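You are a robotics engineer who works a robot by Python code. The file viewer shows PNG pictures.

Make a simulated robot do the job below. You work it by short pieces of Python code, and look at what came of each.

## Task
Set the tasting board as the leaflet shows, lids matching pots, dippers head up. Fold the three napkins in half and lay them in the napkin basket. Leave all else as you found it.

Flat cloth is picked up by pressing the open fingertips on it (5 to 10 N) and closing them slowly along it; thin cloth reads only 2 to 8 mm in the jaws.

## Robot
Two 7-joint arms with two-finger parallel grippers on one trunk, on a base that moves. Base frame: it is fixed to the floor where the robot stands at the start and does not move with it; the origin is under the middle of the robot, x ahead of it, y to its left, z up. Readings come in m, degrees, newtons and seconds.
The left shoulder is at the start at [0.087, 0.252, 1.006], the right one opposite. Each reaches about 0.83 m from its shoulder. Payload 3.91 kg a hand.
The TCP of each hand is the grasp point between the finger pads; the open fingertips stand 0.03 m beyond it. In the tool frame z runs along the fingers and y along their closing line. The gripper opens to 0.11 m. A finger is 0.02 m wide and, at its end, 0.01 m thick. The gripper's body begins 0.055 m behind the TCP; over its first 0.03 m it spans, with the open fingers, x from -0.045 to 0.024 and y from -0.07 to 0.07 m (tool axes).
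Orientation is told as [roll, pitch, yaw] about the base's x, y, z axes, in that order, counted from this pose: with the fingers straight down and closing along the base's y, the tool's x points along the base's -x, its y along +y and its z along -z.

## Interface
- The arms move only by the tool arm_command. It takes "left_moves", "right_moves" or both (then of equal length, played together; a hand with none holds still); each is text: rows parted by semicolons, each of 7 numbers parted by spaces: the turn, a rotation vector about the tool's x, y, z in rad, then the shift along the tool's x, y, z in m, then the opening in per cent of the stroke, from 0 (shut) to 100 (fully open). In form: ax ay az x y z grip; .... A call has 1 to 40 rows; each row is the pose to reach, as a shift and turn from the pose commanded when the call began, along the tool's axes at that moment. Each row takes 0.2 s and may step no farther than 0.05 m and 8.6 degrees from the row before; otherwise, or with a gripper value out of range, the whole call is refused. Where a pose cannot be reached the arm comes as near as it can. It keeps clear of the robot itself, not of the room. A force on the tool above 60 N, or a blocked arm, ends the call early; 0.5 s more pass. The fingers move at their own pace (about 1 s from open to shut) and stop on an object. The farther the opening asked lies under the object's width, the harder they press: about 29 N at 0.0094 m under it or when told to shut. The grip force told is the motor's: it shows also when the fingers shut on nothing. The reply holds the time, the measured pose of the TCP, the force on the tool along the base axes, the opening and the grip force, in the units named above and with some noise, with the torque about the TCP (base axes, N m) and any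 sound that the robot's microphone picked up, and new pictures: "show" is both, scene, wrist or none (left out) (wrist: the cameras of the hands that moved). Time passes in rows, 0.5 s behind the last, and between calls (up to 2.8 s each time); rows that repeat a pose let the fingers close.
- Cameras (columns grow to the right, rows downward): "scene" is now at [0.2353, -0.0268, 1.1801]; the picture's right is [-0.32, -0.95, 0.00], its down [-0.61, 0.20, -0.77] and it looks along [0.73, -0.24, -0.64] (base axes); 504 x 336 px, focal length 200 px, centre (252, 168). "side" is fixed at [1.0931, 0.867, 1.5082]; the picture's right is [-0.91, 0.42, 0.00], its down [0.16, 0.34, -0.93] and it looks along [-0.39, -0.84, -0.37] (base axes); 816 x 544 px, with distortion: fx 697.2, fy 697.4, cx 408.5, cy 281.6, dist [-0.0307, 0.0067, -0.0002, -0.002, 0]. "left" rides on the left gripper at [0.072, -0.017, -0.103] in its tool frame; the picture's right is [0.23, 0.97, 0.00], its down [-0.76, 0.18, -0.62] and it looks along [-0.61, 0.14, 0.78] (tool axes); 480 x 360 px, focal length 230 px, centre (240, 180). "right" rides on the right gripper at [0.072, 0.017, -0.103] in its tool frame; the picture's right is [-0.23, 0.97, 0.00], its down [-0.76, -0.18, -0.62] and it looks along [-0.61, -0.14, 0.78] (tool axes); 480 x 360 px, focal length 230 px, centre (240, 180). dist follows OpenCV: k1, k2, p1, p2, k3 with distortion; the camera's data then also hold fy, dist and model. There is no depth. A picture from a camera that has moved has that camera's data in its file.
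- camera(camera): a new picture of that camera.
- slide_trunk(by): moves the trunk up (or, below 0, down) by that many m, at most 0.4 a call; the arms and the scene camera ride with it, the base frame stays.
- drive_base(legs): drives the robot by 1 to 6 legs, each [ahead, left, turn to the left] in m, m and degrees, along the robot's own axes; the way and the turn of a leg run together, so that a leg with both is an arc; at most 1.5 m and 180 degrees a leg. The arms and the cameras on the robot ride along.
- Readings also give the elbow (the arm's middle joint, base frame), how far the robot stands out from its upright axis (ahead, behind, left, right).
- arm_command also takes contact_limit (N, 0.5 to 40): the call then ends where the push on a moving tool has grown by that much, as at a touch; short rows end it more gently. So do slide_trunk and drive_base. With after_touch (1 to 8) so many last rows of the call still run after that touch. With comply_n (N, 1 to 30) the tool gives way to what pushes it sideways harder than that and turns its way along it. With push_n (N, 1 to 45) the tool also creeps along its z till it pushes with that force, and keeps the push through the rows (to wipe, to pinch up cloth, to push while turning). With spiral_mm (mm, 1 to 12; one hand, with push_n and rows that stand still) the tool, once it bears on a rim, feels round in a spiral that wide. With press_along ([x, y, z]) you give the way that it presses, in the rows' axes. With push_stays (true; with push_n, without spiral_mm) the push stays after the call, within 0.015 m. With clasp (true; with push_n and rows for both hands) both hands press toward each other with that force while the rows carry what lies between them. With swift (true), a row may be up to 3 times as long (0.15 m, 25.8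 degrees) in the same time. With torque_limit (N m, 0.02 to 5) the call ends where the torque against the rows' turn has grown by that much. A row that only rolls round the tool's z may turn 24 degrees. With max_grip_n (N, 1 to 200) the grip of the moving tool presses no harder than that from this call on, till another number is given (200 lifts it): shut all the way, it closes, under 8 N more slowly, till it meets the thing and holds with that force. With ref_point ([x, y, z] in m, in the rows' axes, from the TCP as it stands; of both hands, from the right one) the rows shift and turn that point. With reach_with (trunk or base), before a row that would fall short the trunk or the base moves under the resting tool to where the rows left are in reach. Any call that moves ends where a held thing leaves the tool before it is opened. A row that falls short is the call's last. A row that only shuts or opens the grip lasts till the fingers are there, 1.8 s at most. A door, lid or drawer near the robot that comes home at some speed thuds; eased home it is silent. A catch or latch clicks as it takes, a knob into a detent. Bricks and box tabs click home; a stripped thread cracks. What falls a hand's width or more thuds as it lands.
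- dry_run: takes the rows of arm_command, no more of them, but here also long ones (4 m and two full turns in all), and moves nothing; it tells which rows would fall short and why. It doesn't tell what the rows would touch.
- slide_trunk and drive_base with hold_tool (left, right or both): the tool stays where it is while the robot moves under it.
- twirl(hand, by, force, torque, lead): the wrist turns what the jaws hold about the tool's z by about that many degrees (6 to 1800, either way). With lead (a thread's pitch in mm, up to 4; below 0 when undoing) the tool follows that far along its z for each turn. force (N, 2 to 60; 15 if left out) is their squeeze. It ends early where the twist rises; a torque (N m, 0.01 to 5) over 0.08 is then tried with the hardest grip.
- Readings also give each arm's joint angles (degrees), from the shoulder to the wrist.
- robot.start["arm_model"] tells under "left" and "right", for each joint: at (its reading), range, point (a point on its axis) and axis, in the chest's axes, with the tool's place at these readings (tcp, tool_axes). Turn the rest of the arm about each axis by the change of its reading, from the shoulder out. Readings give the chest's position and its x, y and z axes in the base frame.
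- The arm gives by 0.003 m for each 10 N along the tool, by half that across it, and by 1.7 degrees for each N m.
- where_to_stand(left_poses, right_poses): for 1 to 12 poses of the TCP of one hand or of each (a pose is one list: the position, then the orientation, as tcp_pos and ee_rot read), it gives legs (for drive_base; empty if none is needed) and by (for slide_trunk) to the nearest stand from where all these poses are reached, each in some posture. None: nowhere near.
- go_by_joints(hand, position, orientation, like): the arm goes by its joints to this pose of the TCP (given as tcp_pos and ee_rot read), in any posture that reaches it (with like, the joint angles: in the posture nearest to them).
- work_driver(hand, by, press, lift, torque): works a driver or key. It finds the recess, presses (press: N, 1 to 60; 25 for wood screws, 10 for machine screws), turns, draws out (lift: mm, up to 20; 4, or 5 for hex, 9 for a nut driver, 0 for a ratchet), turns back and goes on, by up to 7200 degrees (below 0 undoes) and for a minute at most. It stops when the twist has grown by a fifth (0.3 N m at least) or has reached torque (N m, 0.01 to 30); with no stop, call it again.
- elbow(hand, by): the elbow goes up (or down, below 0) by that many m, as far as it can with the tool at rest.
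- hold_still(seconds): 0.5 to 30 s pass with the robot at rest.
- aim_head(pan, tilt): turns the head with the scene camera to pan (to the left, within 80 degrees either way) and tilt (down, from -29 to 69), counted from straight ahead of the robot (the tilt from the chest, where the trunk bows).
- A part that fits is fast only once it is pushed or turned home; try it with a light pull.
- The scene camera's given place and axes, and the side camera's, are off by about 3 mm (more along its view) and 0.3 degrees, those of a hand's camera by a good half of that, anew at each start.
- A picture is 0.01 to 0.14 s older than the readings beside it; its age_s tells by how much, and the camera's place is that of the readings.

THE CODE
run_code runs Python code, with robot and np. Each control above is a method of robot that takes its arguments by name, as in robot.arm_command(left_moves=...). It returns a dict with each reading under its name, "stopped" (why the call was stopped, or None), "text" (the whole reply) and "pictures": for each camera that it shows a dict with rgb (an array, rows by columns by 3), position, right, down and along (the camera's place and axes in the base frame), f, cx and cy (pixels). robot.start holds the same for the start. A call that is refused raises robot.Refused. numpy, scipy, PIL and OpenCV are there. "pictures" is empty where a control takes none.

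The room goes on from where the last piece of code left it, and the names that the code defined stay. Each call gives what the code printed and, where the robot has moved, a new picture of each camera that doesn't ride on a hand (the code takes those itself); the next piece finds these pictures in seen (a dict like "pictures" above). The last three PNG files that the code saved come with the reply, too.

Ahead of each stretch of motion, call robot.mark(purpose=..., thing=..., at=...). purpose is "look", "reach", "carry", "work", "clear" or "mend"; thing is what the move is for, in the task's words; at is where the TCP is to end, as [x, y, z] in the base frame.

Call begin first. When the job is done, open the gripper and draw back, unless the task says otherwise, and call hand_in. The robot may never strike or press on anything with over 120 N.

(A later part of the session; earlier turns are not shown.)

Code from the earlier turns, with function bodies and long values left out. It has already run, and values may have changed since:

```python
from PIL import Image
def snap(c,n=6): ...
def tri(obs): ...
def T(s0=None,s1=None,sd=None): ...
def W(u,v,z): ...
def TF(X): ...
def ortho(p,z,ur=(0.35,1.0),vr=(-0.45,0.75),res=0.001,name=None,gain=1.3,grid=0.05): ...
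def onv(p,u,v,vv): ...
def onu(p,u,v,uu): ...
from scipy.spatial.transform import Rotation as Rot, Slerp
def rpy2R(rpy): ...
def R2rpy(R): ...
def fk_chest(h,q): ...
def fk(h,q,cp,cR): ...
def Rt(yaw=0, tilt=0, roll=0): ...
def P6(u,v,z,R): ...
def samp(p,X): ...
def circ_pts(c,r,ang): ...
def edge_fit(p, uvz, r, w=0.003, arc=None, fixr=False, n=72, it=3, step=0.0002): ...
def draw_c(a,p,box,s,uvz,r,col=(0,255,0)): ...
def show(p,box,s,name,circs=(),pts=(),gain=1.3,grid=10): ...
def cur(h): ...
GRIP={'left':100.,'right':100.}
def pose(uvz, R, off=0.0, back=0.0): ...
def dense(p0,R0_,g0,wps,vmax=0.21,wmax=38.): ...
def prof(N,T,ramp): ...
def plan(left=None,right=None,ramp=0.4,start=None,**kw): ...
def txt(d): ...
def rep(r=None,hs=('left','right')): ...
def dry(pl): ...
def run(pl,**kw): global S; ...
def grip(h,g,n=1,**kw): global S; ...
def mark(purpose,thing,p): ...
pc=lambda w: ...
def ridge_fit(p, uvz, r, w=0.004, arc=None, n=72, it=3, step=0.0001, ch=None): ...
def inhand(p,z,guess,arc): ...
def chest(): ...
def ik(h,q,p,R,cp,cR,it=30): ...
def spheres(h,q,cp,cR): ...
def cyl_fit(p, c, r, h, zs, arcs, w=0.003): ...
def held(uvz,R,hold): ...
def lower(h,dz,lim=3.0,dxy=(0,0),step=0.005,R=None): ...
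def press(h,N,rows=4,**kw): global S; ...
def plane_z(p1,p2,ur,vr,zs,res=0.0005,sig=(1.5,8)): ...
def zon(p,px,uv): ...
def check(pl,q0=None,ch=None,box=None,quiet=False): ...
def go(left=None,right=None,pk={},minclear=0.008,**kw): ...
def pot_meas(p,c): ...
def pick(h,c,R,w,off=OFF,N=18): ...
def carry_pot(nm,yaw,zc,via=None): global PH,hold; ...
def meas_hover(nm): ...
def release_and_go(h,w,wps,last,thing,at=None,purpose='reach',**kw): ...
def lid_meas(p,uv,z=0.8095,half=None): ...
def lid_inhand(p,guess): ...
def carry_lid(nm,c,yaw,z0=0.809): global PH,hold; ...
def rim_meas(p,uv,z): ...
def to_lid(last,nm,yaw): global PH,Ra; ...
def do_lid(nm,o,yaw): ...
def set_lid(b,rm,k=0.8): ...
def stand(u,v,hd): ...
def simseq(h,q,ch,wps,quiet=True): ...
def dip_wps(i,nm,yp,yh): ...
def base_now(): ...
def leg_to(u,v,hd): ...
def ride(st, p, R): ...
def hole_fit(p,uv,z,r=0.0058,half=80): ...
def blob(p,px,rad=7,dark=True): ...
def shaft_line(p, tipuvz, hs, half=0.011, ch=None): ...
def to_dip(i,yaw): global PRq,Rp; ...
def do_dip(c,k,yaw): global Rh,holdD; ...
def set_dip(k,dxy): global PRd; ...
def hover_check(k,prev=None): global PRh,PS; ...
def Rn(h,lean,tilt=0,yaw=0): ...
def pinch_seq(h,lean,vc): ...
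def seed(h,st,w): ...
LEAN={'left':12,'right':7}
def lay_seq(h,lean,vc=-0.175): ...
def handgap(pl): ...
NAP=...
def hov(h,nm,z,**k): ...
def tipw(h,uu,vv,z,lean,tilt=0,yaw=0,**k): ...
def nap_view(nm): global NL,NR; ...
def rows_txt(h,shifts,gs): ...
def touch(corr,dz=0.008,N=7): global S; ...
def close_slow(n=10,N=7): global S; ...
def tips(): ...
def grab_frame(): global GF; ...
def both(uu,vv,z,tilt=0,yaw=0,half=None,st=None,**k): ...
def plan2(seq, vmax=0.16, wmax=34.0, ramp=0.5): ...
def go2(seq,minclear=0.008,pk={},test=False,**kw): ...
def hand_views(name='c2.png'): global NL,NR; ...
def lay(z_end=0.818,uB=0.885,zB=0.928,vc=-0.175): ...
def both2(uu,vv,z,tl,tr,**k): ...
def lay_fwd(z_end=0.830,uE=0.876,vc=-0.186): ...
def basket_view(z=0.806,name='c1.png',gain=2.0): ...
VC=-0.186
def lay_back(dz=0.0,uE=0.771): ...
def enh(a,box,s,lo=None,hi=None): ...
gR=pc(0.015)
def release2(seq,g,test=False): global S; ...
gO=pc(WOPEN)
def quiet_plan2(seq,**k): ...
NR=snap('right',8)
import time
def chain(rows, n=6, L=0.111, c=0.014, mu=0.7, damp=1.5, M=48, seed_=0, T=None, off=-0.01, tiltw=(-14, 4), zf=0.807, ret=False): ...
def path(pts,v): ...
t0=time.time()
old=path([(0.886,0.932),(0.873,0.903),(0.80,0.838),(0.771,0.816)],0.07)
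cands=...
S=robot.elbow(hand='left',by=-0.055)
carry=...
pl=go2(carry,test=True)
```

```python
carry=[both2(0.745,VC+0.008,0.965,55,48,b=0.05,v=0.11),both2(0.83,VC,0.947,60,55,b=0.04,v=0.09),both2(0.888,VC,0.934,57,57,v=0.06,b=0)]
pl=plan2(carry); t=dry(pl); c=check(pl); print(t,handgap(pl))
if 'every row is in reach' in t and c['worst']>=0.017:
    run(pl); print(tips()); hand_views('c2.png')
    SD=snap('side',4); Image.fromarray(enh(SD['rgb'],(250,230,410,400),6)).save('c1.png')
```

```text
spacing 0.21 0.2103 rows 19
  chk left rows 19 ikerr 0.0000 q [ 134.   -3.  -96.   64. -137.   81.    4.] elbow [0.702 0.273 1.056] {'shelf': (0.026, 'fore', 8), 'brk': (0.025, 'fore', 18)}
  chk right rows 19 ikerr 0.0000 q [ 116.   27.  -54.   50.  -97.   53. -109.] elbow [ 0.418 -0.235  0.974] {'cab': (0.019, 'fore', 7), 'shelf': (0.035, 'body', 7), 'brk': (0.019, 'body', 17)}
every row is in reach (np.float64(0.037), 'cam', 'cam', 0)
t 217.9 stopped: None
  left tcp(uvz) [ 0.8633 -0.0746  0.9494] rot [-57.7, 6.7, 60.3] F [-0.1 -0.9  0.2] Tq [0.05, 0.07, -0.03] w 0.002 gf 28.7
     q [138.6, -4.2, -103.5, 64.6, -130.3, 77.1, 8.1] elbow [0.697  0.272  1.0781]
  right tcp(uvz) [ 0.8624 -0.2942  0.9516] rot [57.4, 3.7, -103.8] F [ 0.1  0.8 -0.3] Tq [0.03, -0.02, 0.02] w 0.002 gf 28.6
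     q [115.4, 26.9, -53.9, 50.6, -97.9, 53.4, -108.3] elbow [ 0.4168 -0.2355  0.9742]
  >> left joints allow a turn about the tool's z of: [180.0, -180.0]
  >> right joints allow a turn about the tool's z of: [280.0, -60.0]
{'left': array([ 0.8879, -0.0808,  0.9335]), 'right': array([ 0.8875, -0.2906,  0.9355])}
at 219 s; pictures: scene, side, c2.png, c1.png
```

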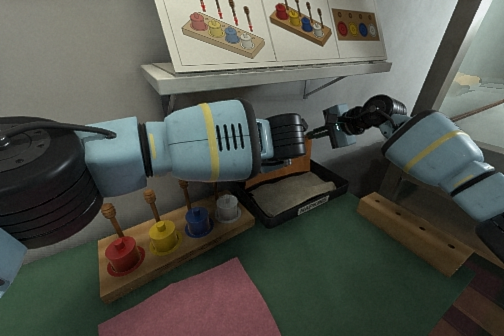

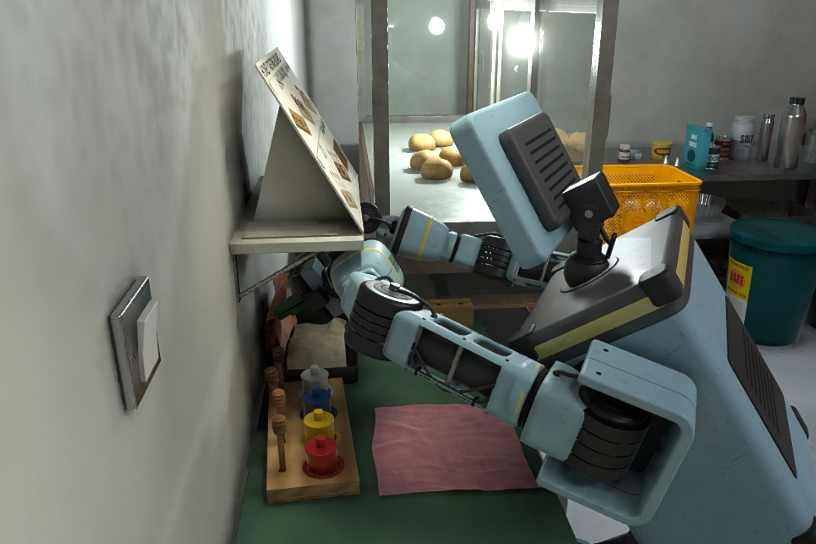

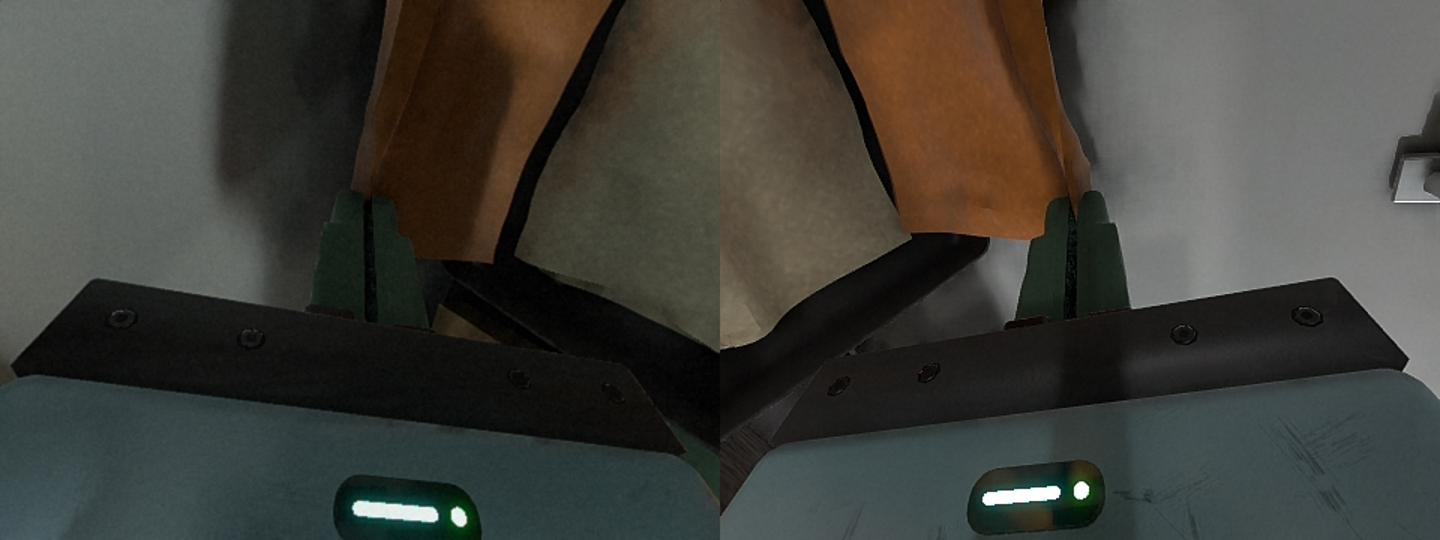

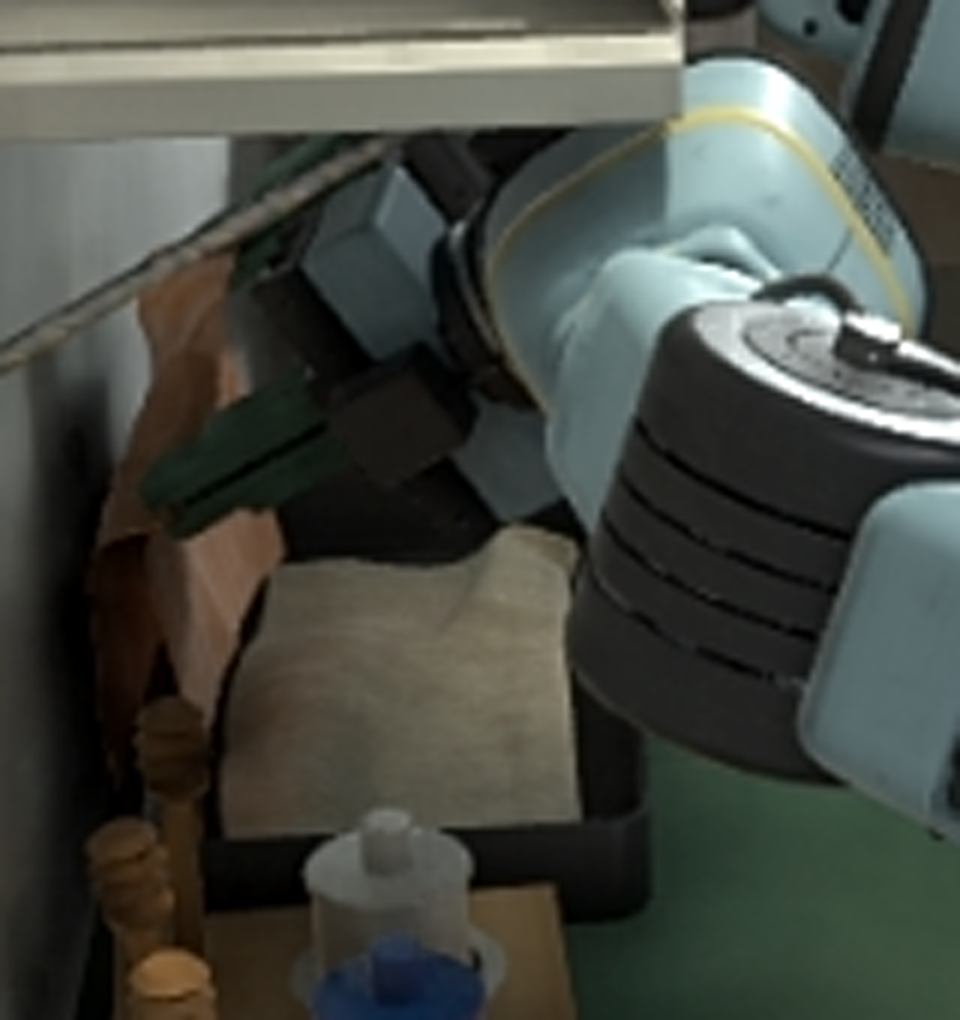

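```python
def rows2(seq):
    res={}
    for i,h in enumerate(('left','right')):
        p0,R0_=cur(h); res[h]=dict(P=np.array([s[i]['p'] for s in seq]),R=np.array([s[i]['R'] for s in seq]),G=np.array([s[i].get('g',GRIP[h]) for s in seq]),p0=p0,R0=R0_)
        P=np.vstack([p0,res[h]['P']]); Rs=Rot.from_matrix(np.concatenate([[R0_],res[h]['R']]))
        print(h,'steps',np.linalg.norm(np.diff(P,axis=0),axis=1).round(4),np.degrees((Rs[:-1].inv()*Rs[1:]).magnitude()).round(1))
    return res
def brisk(dz=0.0,vc=VC): return [both(u,vc,z+dz,t) for u,z,t in [(0.852,0.903,49.6),(0.819,0.868,41.4),(0.790,0.840,33.2),(0.773,0.823,25.0),(0.770,0.820,17.5)]]
pl=rows2(brisk()); t=dry(pl); c=check(pl); print(t)
if 'every row is in reach' in t and c['worst']>=0.012:
    t0=S['time']; run(pl); print(tips(),S['time']-t0); hand_views('c2.png'); basket_view(0.811,'c1.png',gain=1.6)
```

```text
left steps [0.0434 0.0439 0.0361 0.02   0.0017] [7.5 8.2 8.2 8.2 7.5]
right steps [0.0442 0.0438 0.0361 0.02   0.0017] [7.6 8.2 8.2 8.2 7.5]
  chk left rows 5 ikerr 0.0000 q [ 127.   -3.  -90.   65. -106.   80.    5.] elbow [0.706 0.273 1.022] {'shelf': (0.028, 'fore', 0), 'brk': (0.031, 'fore', 0), 'pots': (0.038, 'body', 4), 'rimN': (0.045, 'body', 2), 'rimL': (0.045, 'body', 2), 'dippers': (0.046, 'body', 4)}
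  chk right rows 5 ikerr 0.0001 q [117.  29. -66.  51. -99.  85. -99.] elbow [ 0.409 -0.243  0.979] {'cab': (0.019, 'wrist', 2), 'brk': (0.047, 'body', 0), 'rack': (0.024, 'body', 3), 'rimN': (0.049, 'body', 2), 'rimR': (0.049, 'body', 2)}
every row is in reach
t 220.2 stopped: None
  left tcp(uvz) [ 0.7604 -0.0745  0.8489] rot [-17.6, 11.5, 66.4] F [ 0.2 -1.1  0.3] Tq [-0.01, 0.01, -0.03] w 0.002 gf 29.3
     q [127.2, -3.0, -89.8, 65.6, -106.5, 80.5, 5.1] elbow [0.7068 0.2744 1.0211]
  right tcp(uvz) [ 0.7611 -0.2946  0.8474] rot [17.7, 6.9, -107.3] F [-0.1  1.5  0. ] Tq [-0.03, -0.03, -0.01] w 0.002 gf 28.8
     q [117.2, 29.2, -65.8, 50.7, -98.6, 84.7, -99.9] elbow [ 0.4097 -0.2423  0.979 ]
  >> left joints allow a turn about the tool's z of: [170.0, -170.0]
  >> right joints allow a turn about the tool's z of: [270.0, -70.0]
{'left': array([ 0.7691, -0.0808,  0.8209]), 'right': array([ 0.77  , -0.2908,  0.819 ])} 2.299999999999983
at 220 s; pictures: scene, side, c2.png, c1.png
```

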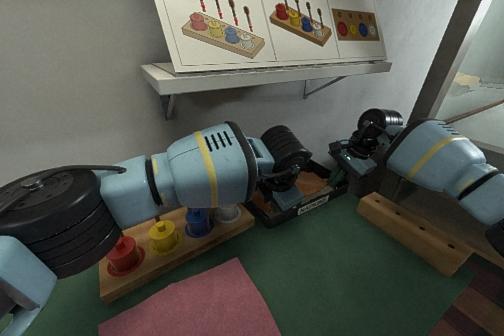

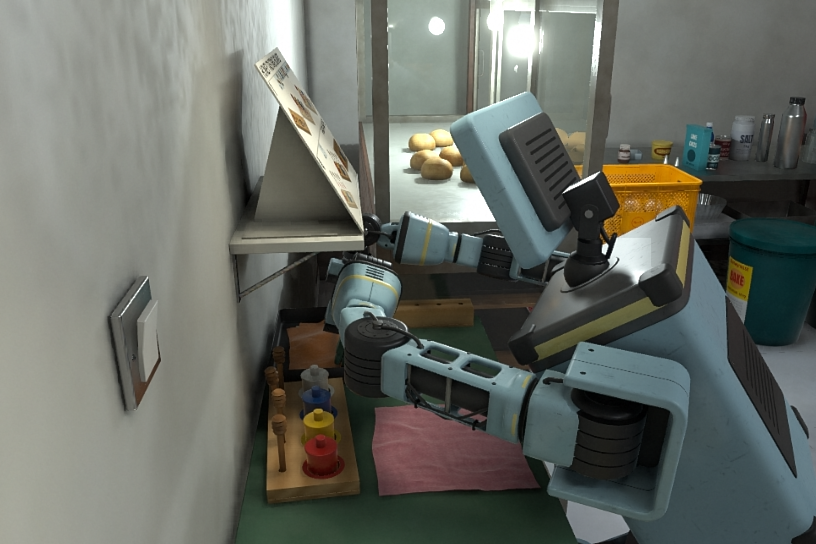

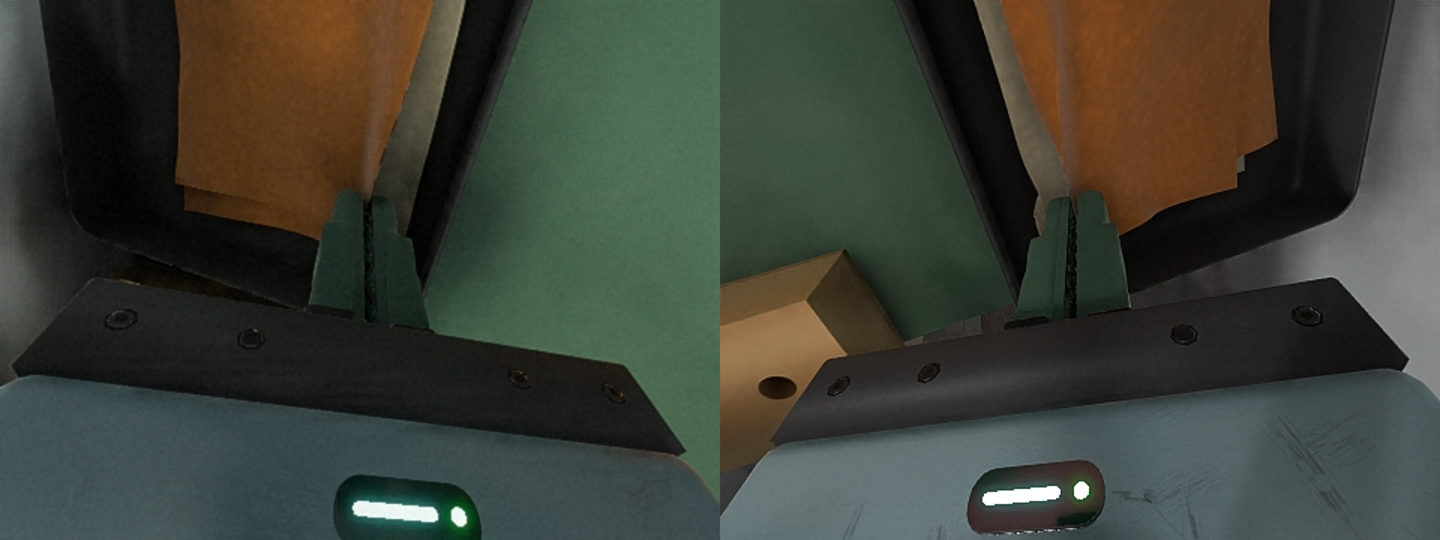

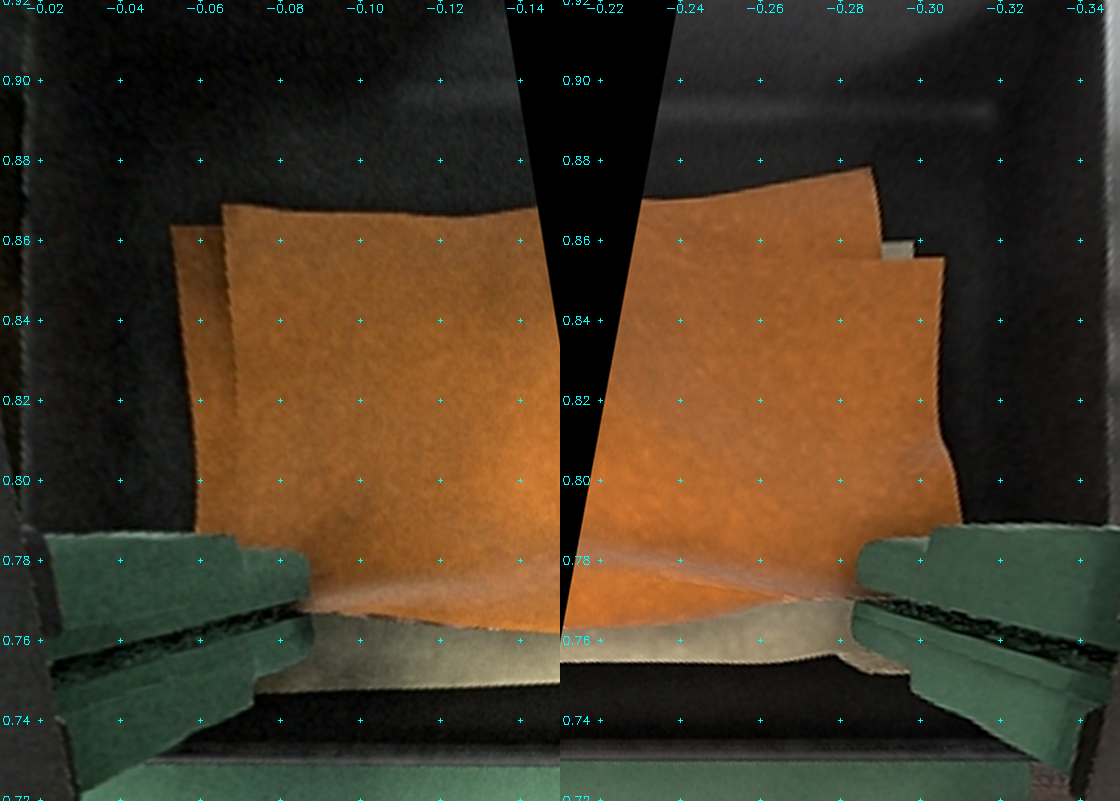

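```python
rel=[both(0.767,VC,0.852,21,g=gR,v=0.07,b=0.015),both(0.748,VC,0.872,26,g=gR,v=0.10,b=0)]
mark('clear','orange napkin',rel[-1][0]['p'])
release2(rel,gR)
hand_views('c2.png'); basket_view(0.811,'c1.png',gain=1.7)
```

```text
spacing 0.21 0.21 rows 7
  chk left rows 7 ikerr 0.0001 q [ 133.   -4.  -91.   73. -110.   85.   12.] elbow [0.7   0.27  1.055] {'pots': (0.04, 'body', 0), 'dippers': (0.047, 'body', 0), 'brk': (0.037, 'fore', 3), 'shelf': (0.026, 'fore', 6)}
  chk right rows 7 ikerr 0.0001 q [116.  39. -62.  68. -97.  82. -94.] elbow [ 0.359 -0.275  0.981] {'cab': (0.019, 'wrist', 1), 'rack': (0.034, 'body', 0), 'shelf': (0.048, 'wrist', 4)}
t 222.6 stopped: None
  left tcp(uvz) [ 0.7355 -0.075   0.8984] rot [-26.7, 10.6, 65.2] F [ 0.3 -0.2  0.1] Tq [0.06, 0.04, -0.02] w 0.015 gf 0.0
     q [133.4, -4.4, -90.9, 72.4, -109.9, 85.6, 12.3] elbow [0.6995 0.2685 1.055 ]
  right tcp(uvz) [ 0.7352 -0.2943  0.8997] rot [25.9, 6.2, -107.0] F [ 0.2  0.2 -0.3] Tq [0.0, 0.0, -0.01] w 0.015 gf 0.0
     q [116.7, 39.2, -62.1, 68.0, -97.3, 82.6, -93.1] elbow [ 0.3606 -0.2744  0.9821]
  >> left joints allow a turn about the tool's z of: [180.0, -180.0]
  >> right joints allow a turn about the tool's z of: [270.0, -70.0]
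at 223 s; pictures: scene, side, c2.png, c1.png
```

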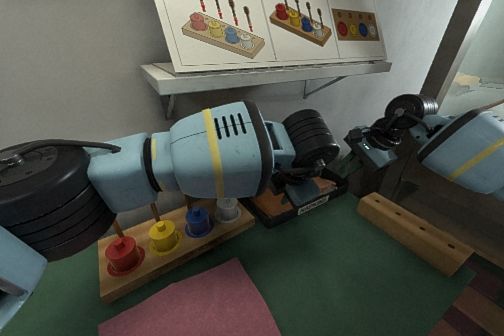

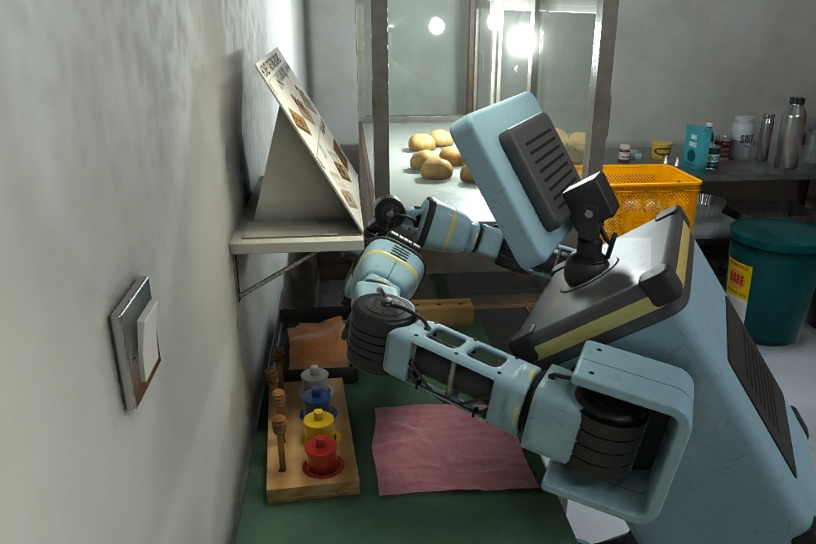

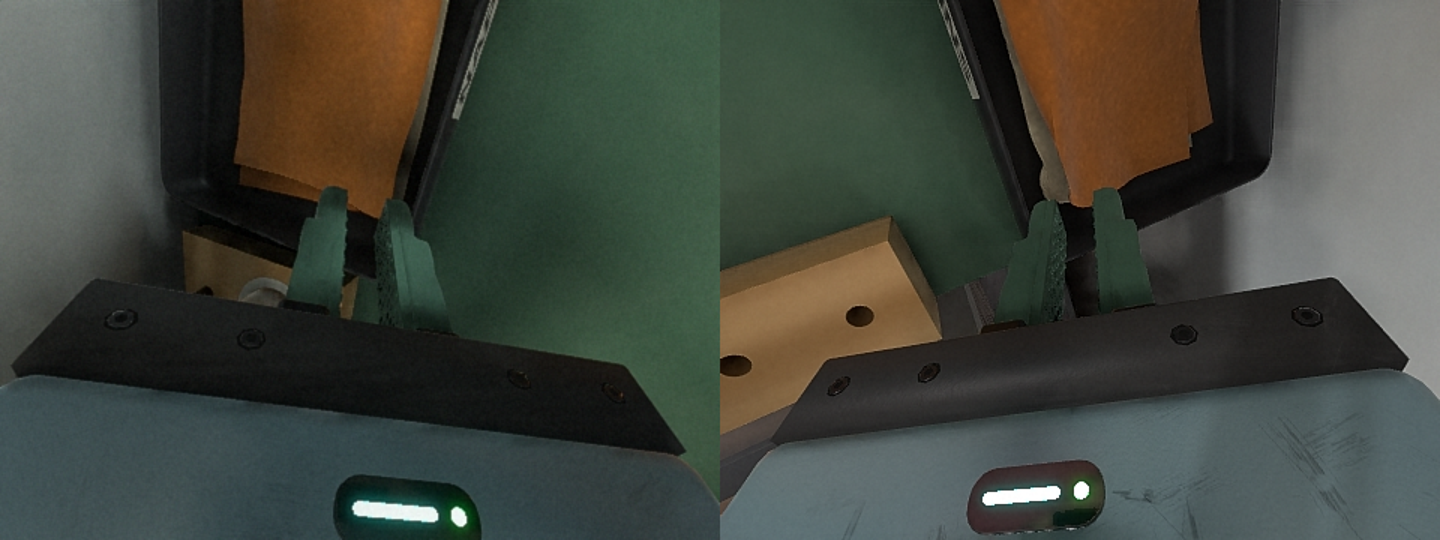

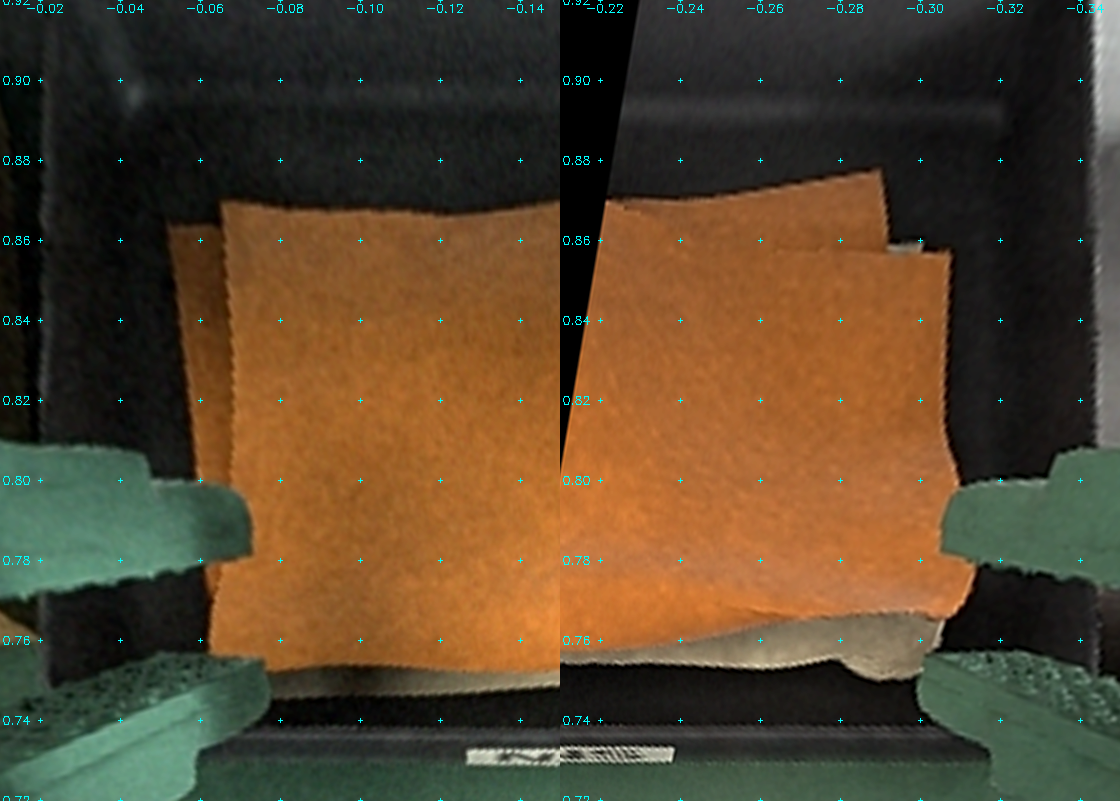

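```python
print(base_now(), S.get('stands out') or [l for l in S['text'].split('\n') if l.startswith('stands')])
ch=chest(); t=tips()
def hov_st(h,z,st,tilt=0,**k):
    w=tipw(h,*NAP['pink'][h],z,LEAN[h],tilt,-1,**k); w['p'],w['R']=ride(st,w['p'],w['R']); return w
for st in [(0.244,0.283,-27.2),(0.22,0.283,-15),(0.20,0.28,-15),(0.20,0.28,-8),(0.17,0.29,-15),(0.17,0.29,-8),(0.17,0.33,-20),(0.15,0.36,-27),(0.115,0.30,-7)]:
    print(st)
    for h in ('left','right'):
        q=np.array(S[h+'_joint angles'])
        q1,*_=simseq(h,q,ch,[hov_st(h,0.875,st)])
        r=simseq(h,q1,stand(*st),[hov(h,'pink',0.799,b=0),hov(h,'pink',0.875,b=0.02),tipw(h,*NAP['pink'][h],0.935,LEAN[h],10)])
        print('   ',h,r[1],r[2],r[3],r[4])
```

```text
[  0.2445   0.2832 -27.3   ] [0.74, 0.32, 0.31, 0.52]
(0.244, 0.283, -27.2)
    left [121.  45. -80. 138. -84.  88.  22.] [144.  51. -67. 138. -64. 100.  34.] 0.0731 {}
    right [114.  20. -73. 117. -91. 100. -21.] [126.  21. -63. 121. -83. 104. -18.] 0.0 {}
(0.22, 0.283, -15)
    left [122.  39. -80. 139. -90.  86.  21.] [138.  43. -69. 141. -76.  94.  27.] 0.0001 {}
    right [112.  34. -70. 124. -90. 100. -16.] [125.  35. -60. 127. -81. 105. -12.] 0.0 {}
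(0.2, 0.28, -15)
    left [122.  41. -80. 136. -89.  85.  17.] [138.  45. -70. 138. -77.  94.  22.] 0.0001 {}
    right [113.  32. -70. 120. -90. 100. -18.] [125.  33. -61. 123. -83. 105. -15.] 0.0 {}
(0.2, 0.28, -8)
    left [122.  33. -81. 130. -90.  85.  12.] [137.  36. -72. 131. -80.  93.  18.] 0.0 {}
    right [111.  42. -68. 127. -89.  99. -14.] [124.  43. -59. 129. -79. 105. -10.] 0.0 {}
(0.17, 0.29, -15)
    left [122.  41. -81. 130. -89.  85.  11.] [137.  44. -72. 132. -80.  94.  17.] 0.0 {}
    right [113.  31. -70. 114. -91. 100. -24.] [124.  32. -62. 117. -85. 105. -21.] 0.0 {}
(0.17, 0.29, -8)
    left [122.  32. -81. 124. -90.  85.   7.] [136.  34. -73. 125. -82.  93.  12.] 0.0 {}
    right [111.  41. -67. 121. -90. 100. -20.] [124.  43. -59. 124. -82. 106. -16.] 0.0 {}
(0.17, 0.33, -20)
    left [122.  39. -81. 130. -91.  85.  17.] [137.  43. -72. 132. -80.  95.  23.] 0.0 {}
    right [113.  30. -70. 109. -91. 100. -32.] [124.  31. -62. 112. -86. 105. -29.] 0.0 {}
(0.15, 0.36, -27)
    left [122.  44. -81. 130. -91.  85.  19.] [137.  49. -73. 131. -81.  96.  24.] 0.0 {}
    right [115.  21. -72.  95. -93. 100. -43.] [125.  23. -64. 100. -89. 105. -41.] 0.0 {}
(0.115, 0.3, -7)
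    left [123.  29. -82. 111. -89.  85.  -3.] [135.  31. -75. 114. -83.  93.   2.] 0.0 {}
    right [112.  40. -67. 110. -92. 100. -28.] [123.  41. -61. 113. -86. 106. -25.] 0.0 {}
at 223 s; pictures: none, as the robot has not moved
```

```python
def rd(st,w): w=dict(w); w['p'],w['R']=ride(st,w['p'],w['R']); return w
for st in [(0.20,0.28,-8),(0.175,0.29,-10)]:
    wp={}
    for h in ('left','right'):
        e=hov_st(h,0.87,st); 
        wp[h]=[tipw(h,0.66,tips()[h][1]+0.07,0.885,LEAN[h],12,-4,b=0.05),dict(e,b=0),hov_st(h,0.80,st,b=0),hov_st(h,0.875,st,b=0.02),hov_st(h,0.935,st,tilt=6)]
    pl=plan(wp['left'],wp['right']); print(st,len(pl['left']['P']),dry(pl),handgap(pl))
    wp={h:w[:2] for h,w in wp.items()}; pl=plan(wp['left'],wp['right']); check(pl); print({h:TF(w[-1]['p']) for h,w in wp.items()})
```

```text
(0.2, 0.28, -8) 15 every row is in reach (np.float64(0.033), 'cam', 'cam', 2)
  chk left rows 10 ikerr 0.0000 q [125.  35. -75. 129. -83.  90.  12.] elbow [0.768 0.482 1.018] {'shelf': (0.016, 'fore', 3), 'brk': (0.037, 'fore', 2)}
  chk right rows 10 ikerr 0.0000 q [117.  42. -65. 126. -82. 102. -13.] elbow [ 0.347 -0.282  0.983] {'cab': (0.026, 'fore', 0)}
{'left': array([0.6166, 0.1775, 0.8993]), 'right': array([ 0.5386, -0.0356,  0.8998])}
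(0.175, 0.29, -10) 15 every row is in reach (np.float64(0.035), 'cam', 'cam', 2)
  chk left rows 10 ikerr 0.0000 q [125.  36. -75. 126. -83.  90.   9.] elbow [0.768 0.49  1.018] {'shelf': (0.015, 'fore', 3), 'brk': (0.037, 'fore', 2)}
  chk right rows 10 ikerr 0.0000 q [117.  39. -66. 119. -84. 103. -19.] elbow [ 0.363 -0.274  0.983] {'cab': (0.026, 'fore', 0)}
{'left': array([0.641 , 0.1736, 0.8993]), 'right': array([ 0.5705, -0.0421,  0.8998])}
at 223 s; pictures: scene, side
```

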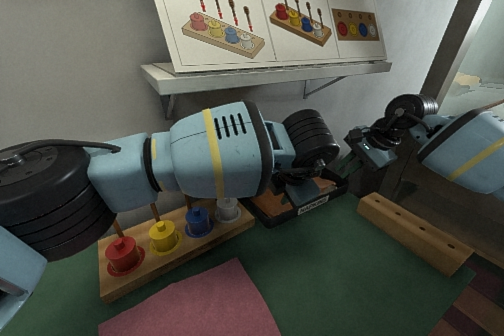

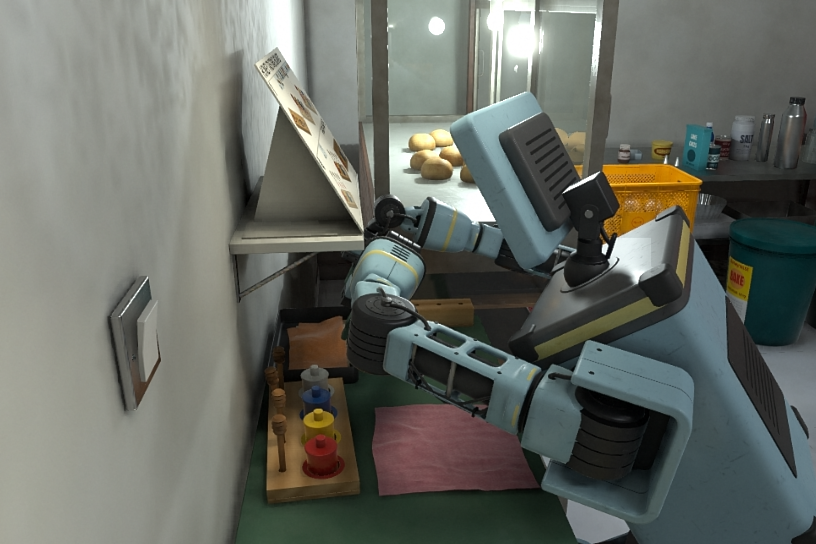

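```python
ST3=(0.20,0.28,-8)
wp={'left':[tipw('left',0.655,-0.025,0.868,12,17,-4,b=0.05,g=0.5*gO),hov_st('left',0.85,ST3,g=gO)],
    'right':[tipw('right',0.65,-0.235,0.88,7,15,-4,b=0.05,g=0.5*gO),hov_st('right',0.85,ST3,g=gO)]}
pl=plan(wp['left'],wp['right']); t=dry(pl); c=check(pl); hg=handgap(pl); print(t,hg)
if 'every row is in reach' in t and c['worst']>=0.018 and hg[0]>0.02:
    mark('reach','pink napkin',hov('left','pink',0.80)['p'])
    run(pl); S=robot.drive_base(legs=[leg_to(*ST3)]); rep(); print(base_now(),tips())
    nap_view('pink')
```

```text
chk left rows 10 ikerr 0.0000 q [124.  35. -78. 130. -85.  88.  12.] elbow [0.768 0.486 1.012] {'shelf': (0.027, 'fore', 0), 'brk': (0.042, 'fore', 0)}
  chk right rows 10 ikerr 0.0000 q [115.  42. -66. 127. -85. 101. -13.] elbow [ 0.343 -0.283  0.972] {'cab': (0.025, 'fore', 0)}
every row is in reach (np.float64(0.034), 'cam', 'cam', 4)
t 225.1 stopped: None
  left tcp(uvz) [0.6173 0.1783 0.8798] rot [-0.1, 12.0, 50.0] F [ 0.4 -0.1  0.2] Tq [0.03, 0.03, -0.02] w 0.0586 gf 0.1
     q [125.6, 35.8, -79.1, 130.3, -85.1, 86.6, 12.0] elbow [0.7677 0.4872 1.018 ]
  right tcp(uvz) [ 0.5377 -0.036   0.8788] rot [0.1, 7.2, -129.6] F [-0.2  0.  -0.1] Tq [-0.01, -0.03, 0.0] w 0.0592 gf 0.0
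     q [114.5, 42.9, -66.6, 127.0, -84.8, 100.5, -13.9] elbow [ 0.3402 -0.2829  0.9731]
  >> left joints allow a turn about the tool's z of: [180.0, -160.0]
  >> right joints allow a turn about the tool's z of: [180.0, -150.0]
t 226.7 stopped: None
  left tcp(uvz) [0.5862 0.3054 0.88  ] rot [-0.1, 11.9, 69.4] F [0.1 0.  0.3] Tq [0.01, 0.0, -0.02] w 0.0586 gf 0.0
     q [125.6, 35.7, -79.1, 130.2, -85.1, 86.6, 12.0] elbow [0.6256 0.6468 1.018 ]
  right tcp(uvz) [0.5824 0.0769 0.8789] rot [0.1, 7.1, -110.3] F [-0.2  0.2 -0.1] Tq [-0.03, -0.02, 0.0] w 0.0592 gf 0.0
     q [114.6, 43.0, -66.6, 127.1, -84.9, 100.5, -13.8] elbow [ 0.4778 -0.222   0.9739]
[ 0.1951  0.2788 -8.1   ] {'left': array([0.5861, 0.2992, 0.8506]), 'right': array([0.5824, 0.0806, 0.8491])}
left tip [0.5861 0.2992 0.8506]
right tip [0.5824 0.0806 0.8491]
at 227 s; pictures: scene, side, c1.png, c2.png
```

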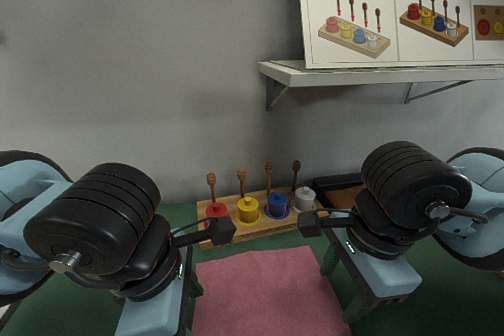

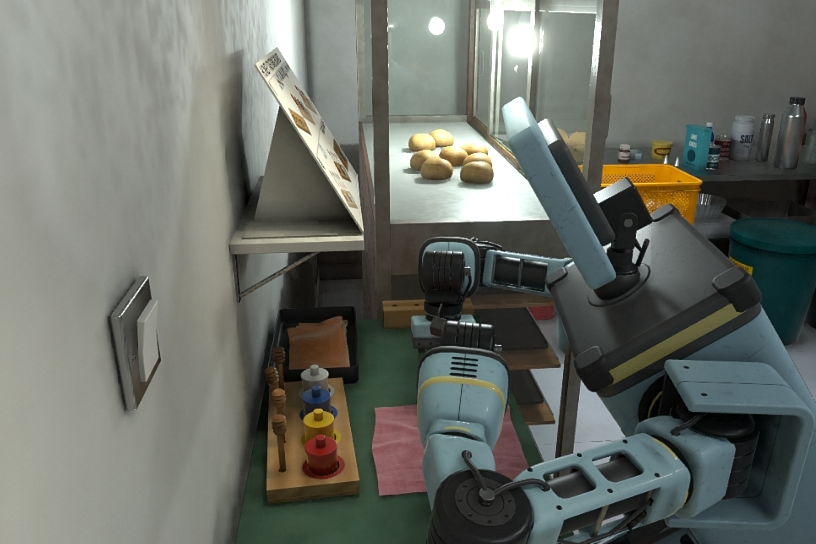

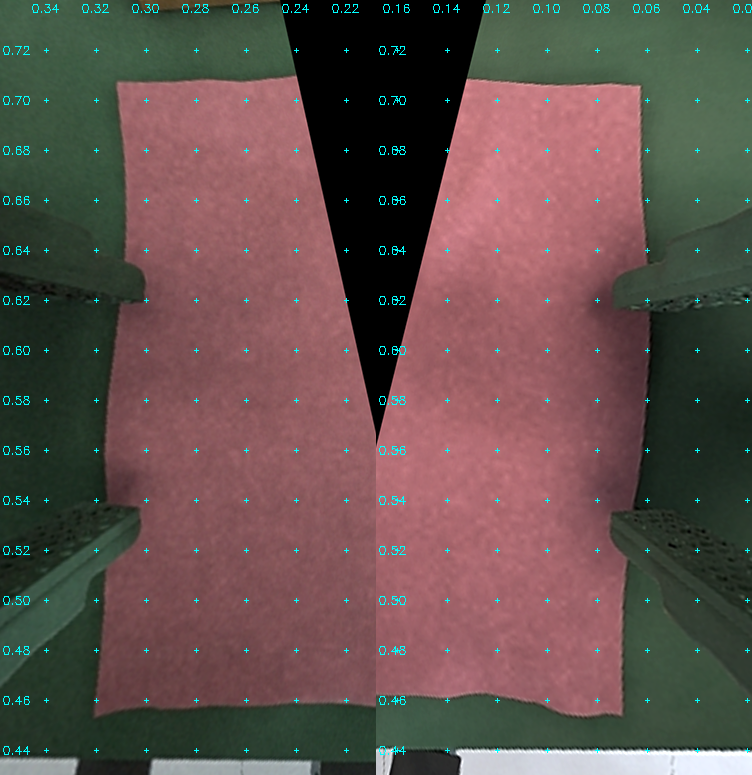

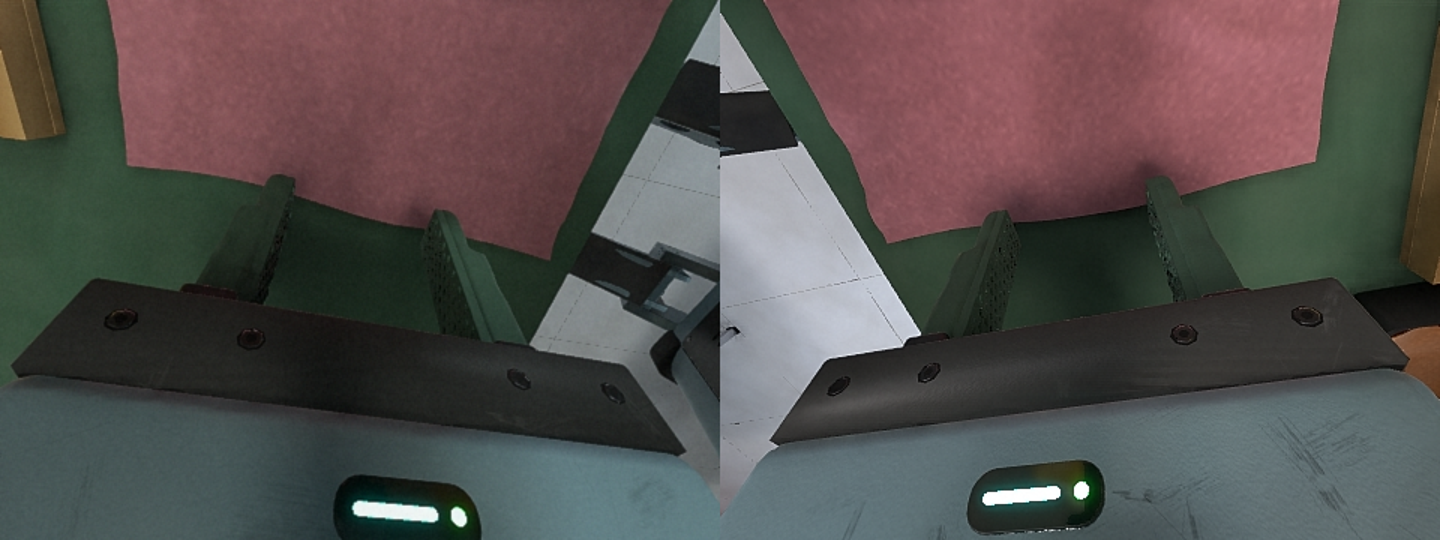

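```python
NAP['pink']={'left':(0.581,0.2955),'right':(0.5797,0.0795)}
wp={h:[tipw(h,*NAP['pink'][h],0.812,LEAN[h],-0.3,-1,v=0.09)] for h in ('left','right')}
go(wp['left'],wp['right']); t=tips(); print(t)
touch({h:(NAP['pink'][h][0]-t[h][0],NAP['pink'][h][1]-t[h][1]) for h in t},dz=0.006)
print(tips())
fz=[S[h+'_force'][2] for h in ('left','right')]
if min(fz)>4.5 and not S['stopped']:
    p,R=cur('left'); mark('work','pink napkin',p)
    close_slow(6); grab_frame(); nap_view('pink')
```

```text
chk left rows 5 ikerr 0.0000 q [122.  35. -83. 131. -91.  84.  13.] elbow [0.626 0.645 0.996] {}
  chk right rows 5 ikerr 0.0000 q [110.  44. -69. 128. -90.  98. -14.] elbow [ 0.47  -0.225  0.955] {}
t 227.9 stopped: None
  left tcp(uvz) [0.581  0.302  0.8412] rot [0.5, 11.8, 69.5] F [ 0.1 -0.4  0.5] Tq [0.07, 0.0, -0.01] w 0.0586 gf 0.1
     q [121.3, 35.2, -82.5, 131.2, -91.1, 84.4, 12.8] elbow [0.6264 0.6449 0.9942]
  right tcp(uvz) [0.5793 0.0758 0.8421] rot [-0.4, 7.2, -110.9] F [ 0.1  0.1 -0.1] Tq [-0.01, 0.01, 0.0] w 0.0592 gf 0.0
     q [110.1, 44.1, -69.0, 128.2, -89.9, 97.9, -14.5] elbow [ 0.4691 -0.2249  0.953 ]
  >> left joints allow a turn about the tool's z of: [180.0, -160.0]
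  >> right joints allow a turn about the tool's z of: [180.0, -150.0]
{'left': array([0.5806, 0.2959, 0.8118]), 'right': array([0.5792, 0.0796, 0.8123])}
t 229.2 stopped: None
  left tcp(uvz) [0.5809 0.3001 0.8294] rot [0.3, 11.7, 69.5] F [-0.6  2.9  6.7] Tq [0.12, -0.01, 0.03] w 0.0584 gf 0.0
     q [119.9, 34.8, -83.6, 131.0, -93.4, 83.9, 12.9] elbow [0.626  0.6426 0.987 ]
  right tcp(uvz) [0.58   0.0768 0.8297] rot [-0.4, 7.1, -110.9] F [ 0.1 -0.8  7.7] Tq [-0.04, 0.09, 0.03] w 0.0592 gf 0.2
     q [108.7, 44.1, -69.9, 128.0, -92.0, 97.0, -15.0] elbow [ 0.467  -0.2247  0.9471]
  >> left joints allow a turn about the tool's z of: [180.0, -160.0]
  >> right joints allow a turn about the tool's z of: [190.0, -150.0]
{'left': array([0.5807, 0.294 , 0.8   ]), 'right': array([0.5798, 0.0805, 0.7999])}
t 237.0 stopped: None
  left tcp(uvz) [0.5798 0.2992 0.8294] rot [0.5, 12.3, 69.5] F [-3.2 -1.6  7.6] Tq [0.08, 0.14, -0.01] w 0.0024 gf 6.7
     q [119.5, 35.1, -83.3, 131.2, -93.4, 83.5, 12.7] elbow [0.6257 0.6436 0.985 ]
  right tcp(uvz) [0.5793 0.0775 0.8298] rot [-0.2, 7.1, -110.7] F [-2.   0.5  7.1] Tq [-0.04, 0.0, 0.02] w 0.0024 gf 5.7
     q [108.7, 44.0, -69.9, 128.2, -92.1, 97.1, -15.0] elbow [ 0.4681 -0.2242  0.9459]
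  >> left joints allow a turn about the tool's z of: [180.0, -160.0]
  >> right joints allow a turn about the tool's z of: [190.0, -150.0]
{'c': array([0.5793, 0.187 , 0.8001]), 'half': np.float64(0.10577529749976021), 'yaw': np.float64(-0.0550382177151692)}
left tip [0.5794 0.2928 0.8001]
right tip [0.5792 0.0812 0.8   ]
at 237 s; pictures: scene, side, c1.png, c2.png
```

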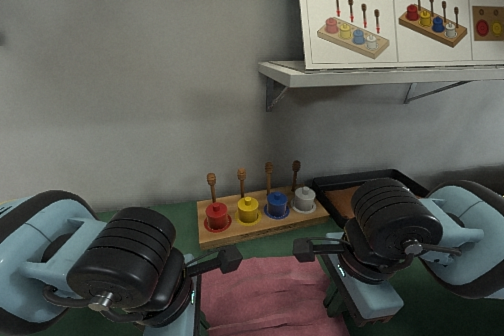

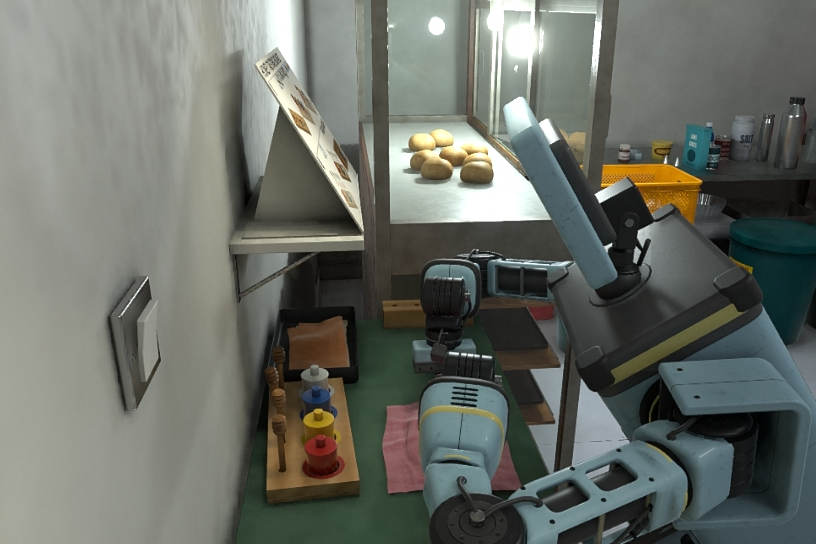

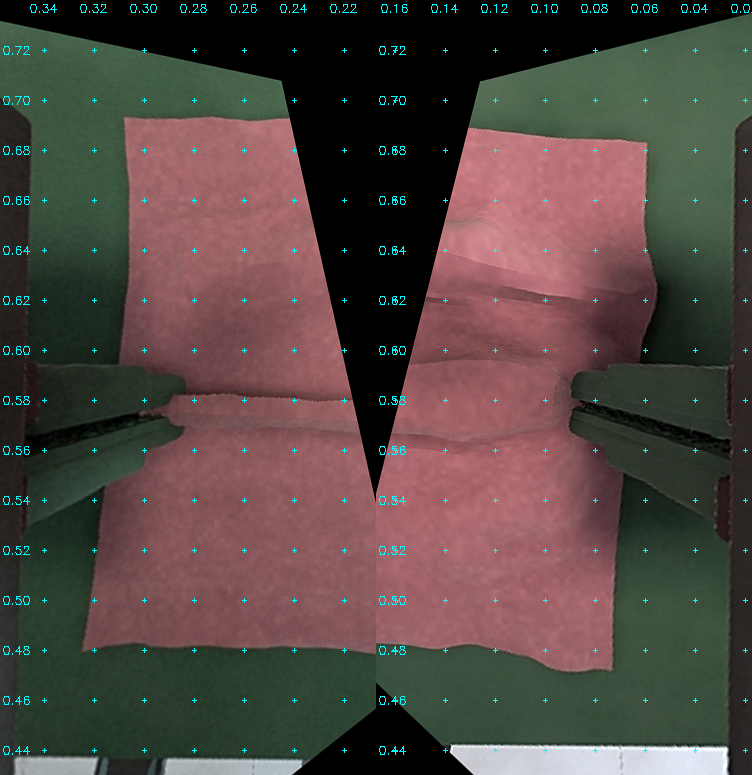

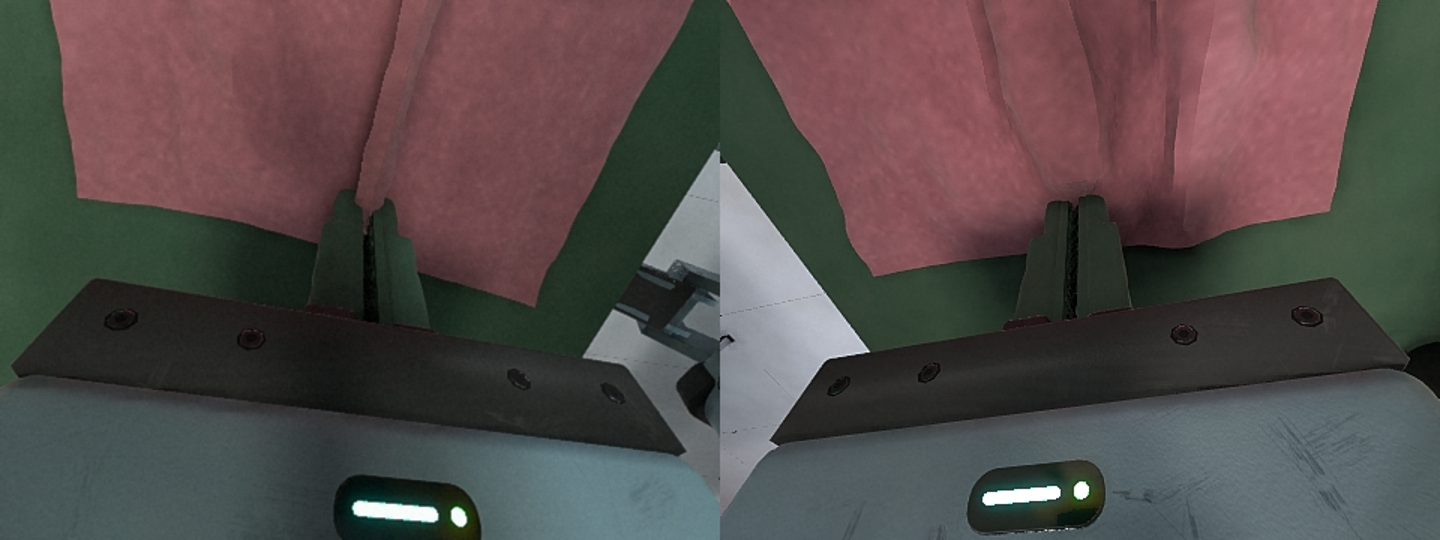

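```python
ST2=(0.244,0.283,-27.2)
c0,c1=GF['c'][:2]; y=GF['yaw']
lift=[both(c0,c1,0.877,0,y,v=0.09,b=0.02),both(c0+0.004,c1-0.004,0.935,8,y,v=0.09,b=0.03),both(0.62,-0.135,0.959,30,0,st=ST2,v=0.13,b=0)]
pl=plan2(lift); t=dry(pl); c=check(pl); hg=handgap(pl); print(t,hg,[TF(w['p']) for w in lift[-1]])
if 'every row is in reach' in t and c['worst']>=0.018 and hg[0]>0.02:
    mark('work','pink napkin',lift[-1][0]['p'])
    run(pl); print(tips()); hand_views('c2.png')
```

```text
spacing 0.2086 0.2116 rows 19
  chk left rows 19 ikerr 0.0000 q [147.  -6. -86.  95. -99.  98.  33.] elbow [0.609 0.414 1.134] {}
  chk right rows 19 ikerr 0.0001 q [114.  60. -51. 105. -89.  89. -76.] elbow [ 0.392 -0.282  0.994] {'shelf': (0.021, 'body', 18)}
every row is in reach (np.float64(0.036), 'cam', 'cam', 13) [array([0.6365, 0.1079, 0.9844]), array([ 0.7087, -0.1014,  0.9848])]
t 241.3 stopped: None
  left tcp(uvz) [0.6374 0.1072 0.981 ] rot [-30.9, 10.2, 83.2] F [ 0.3 -0.1  0.2] Tq [0.0, 0.08, -0.05] w 0.0023 gf 6.7
     q [146.4, -5.9, -85.8, 94.7, -100.2, 98.4, 32.5] elbow [0.6106 0.4129 1.13  ]
  right tcp(uvz) [ 0.7095 -0.1022  0.982 ] rot [30.2, 5.9, -87.2] F [-0.3  0.8 -0.4] Tq [-0.01, -0.03, -0.02] w 0.0022 gf 4.7
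     q [116.2, 61.5, -54.1, 104.8, -88.1, 87.5, -76.3] elbow [ 0.3887 -0.2846  0.9989]
  >> left joints allow a turn about the tool's z of: [200.0, -140.0]
  >> right joints allow a turn about the tool's z of: [240.0, -90.0]
{'left': array([0.6534, 0.1062, 0.9557]), 'right': array([ 0.7224, -0.094 ,  0.9562])}
at 242 s; pictures: scene, side, c2.png
```

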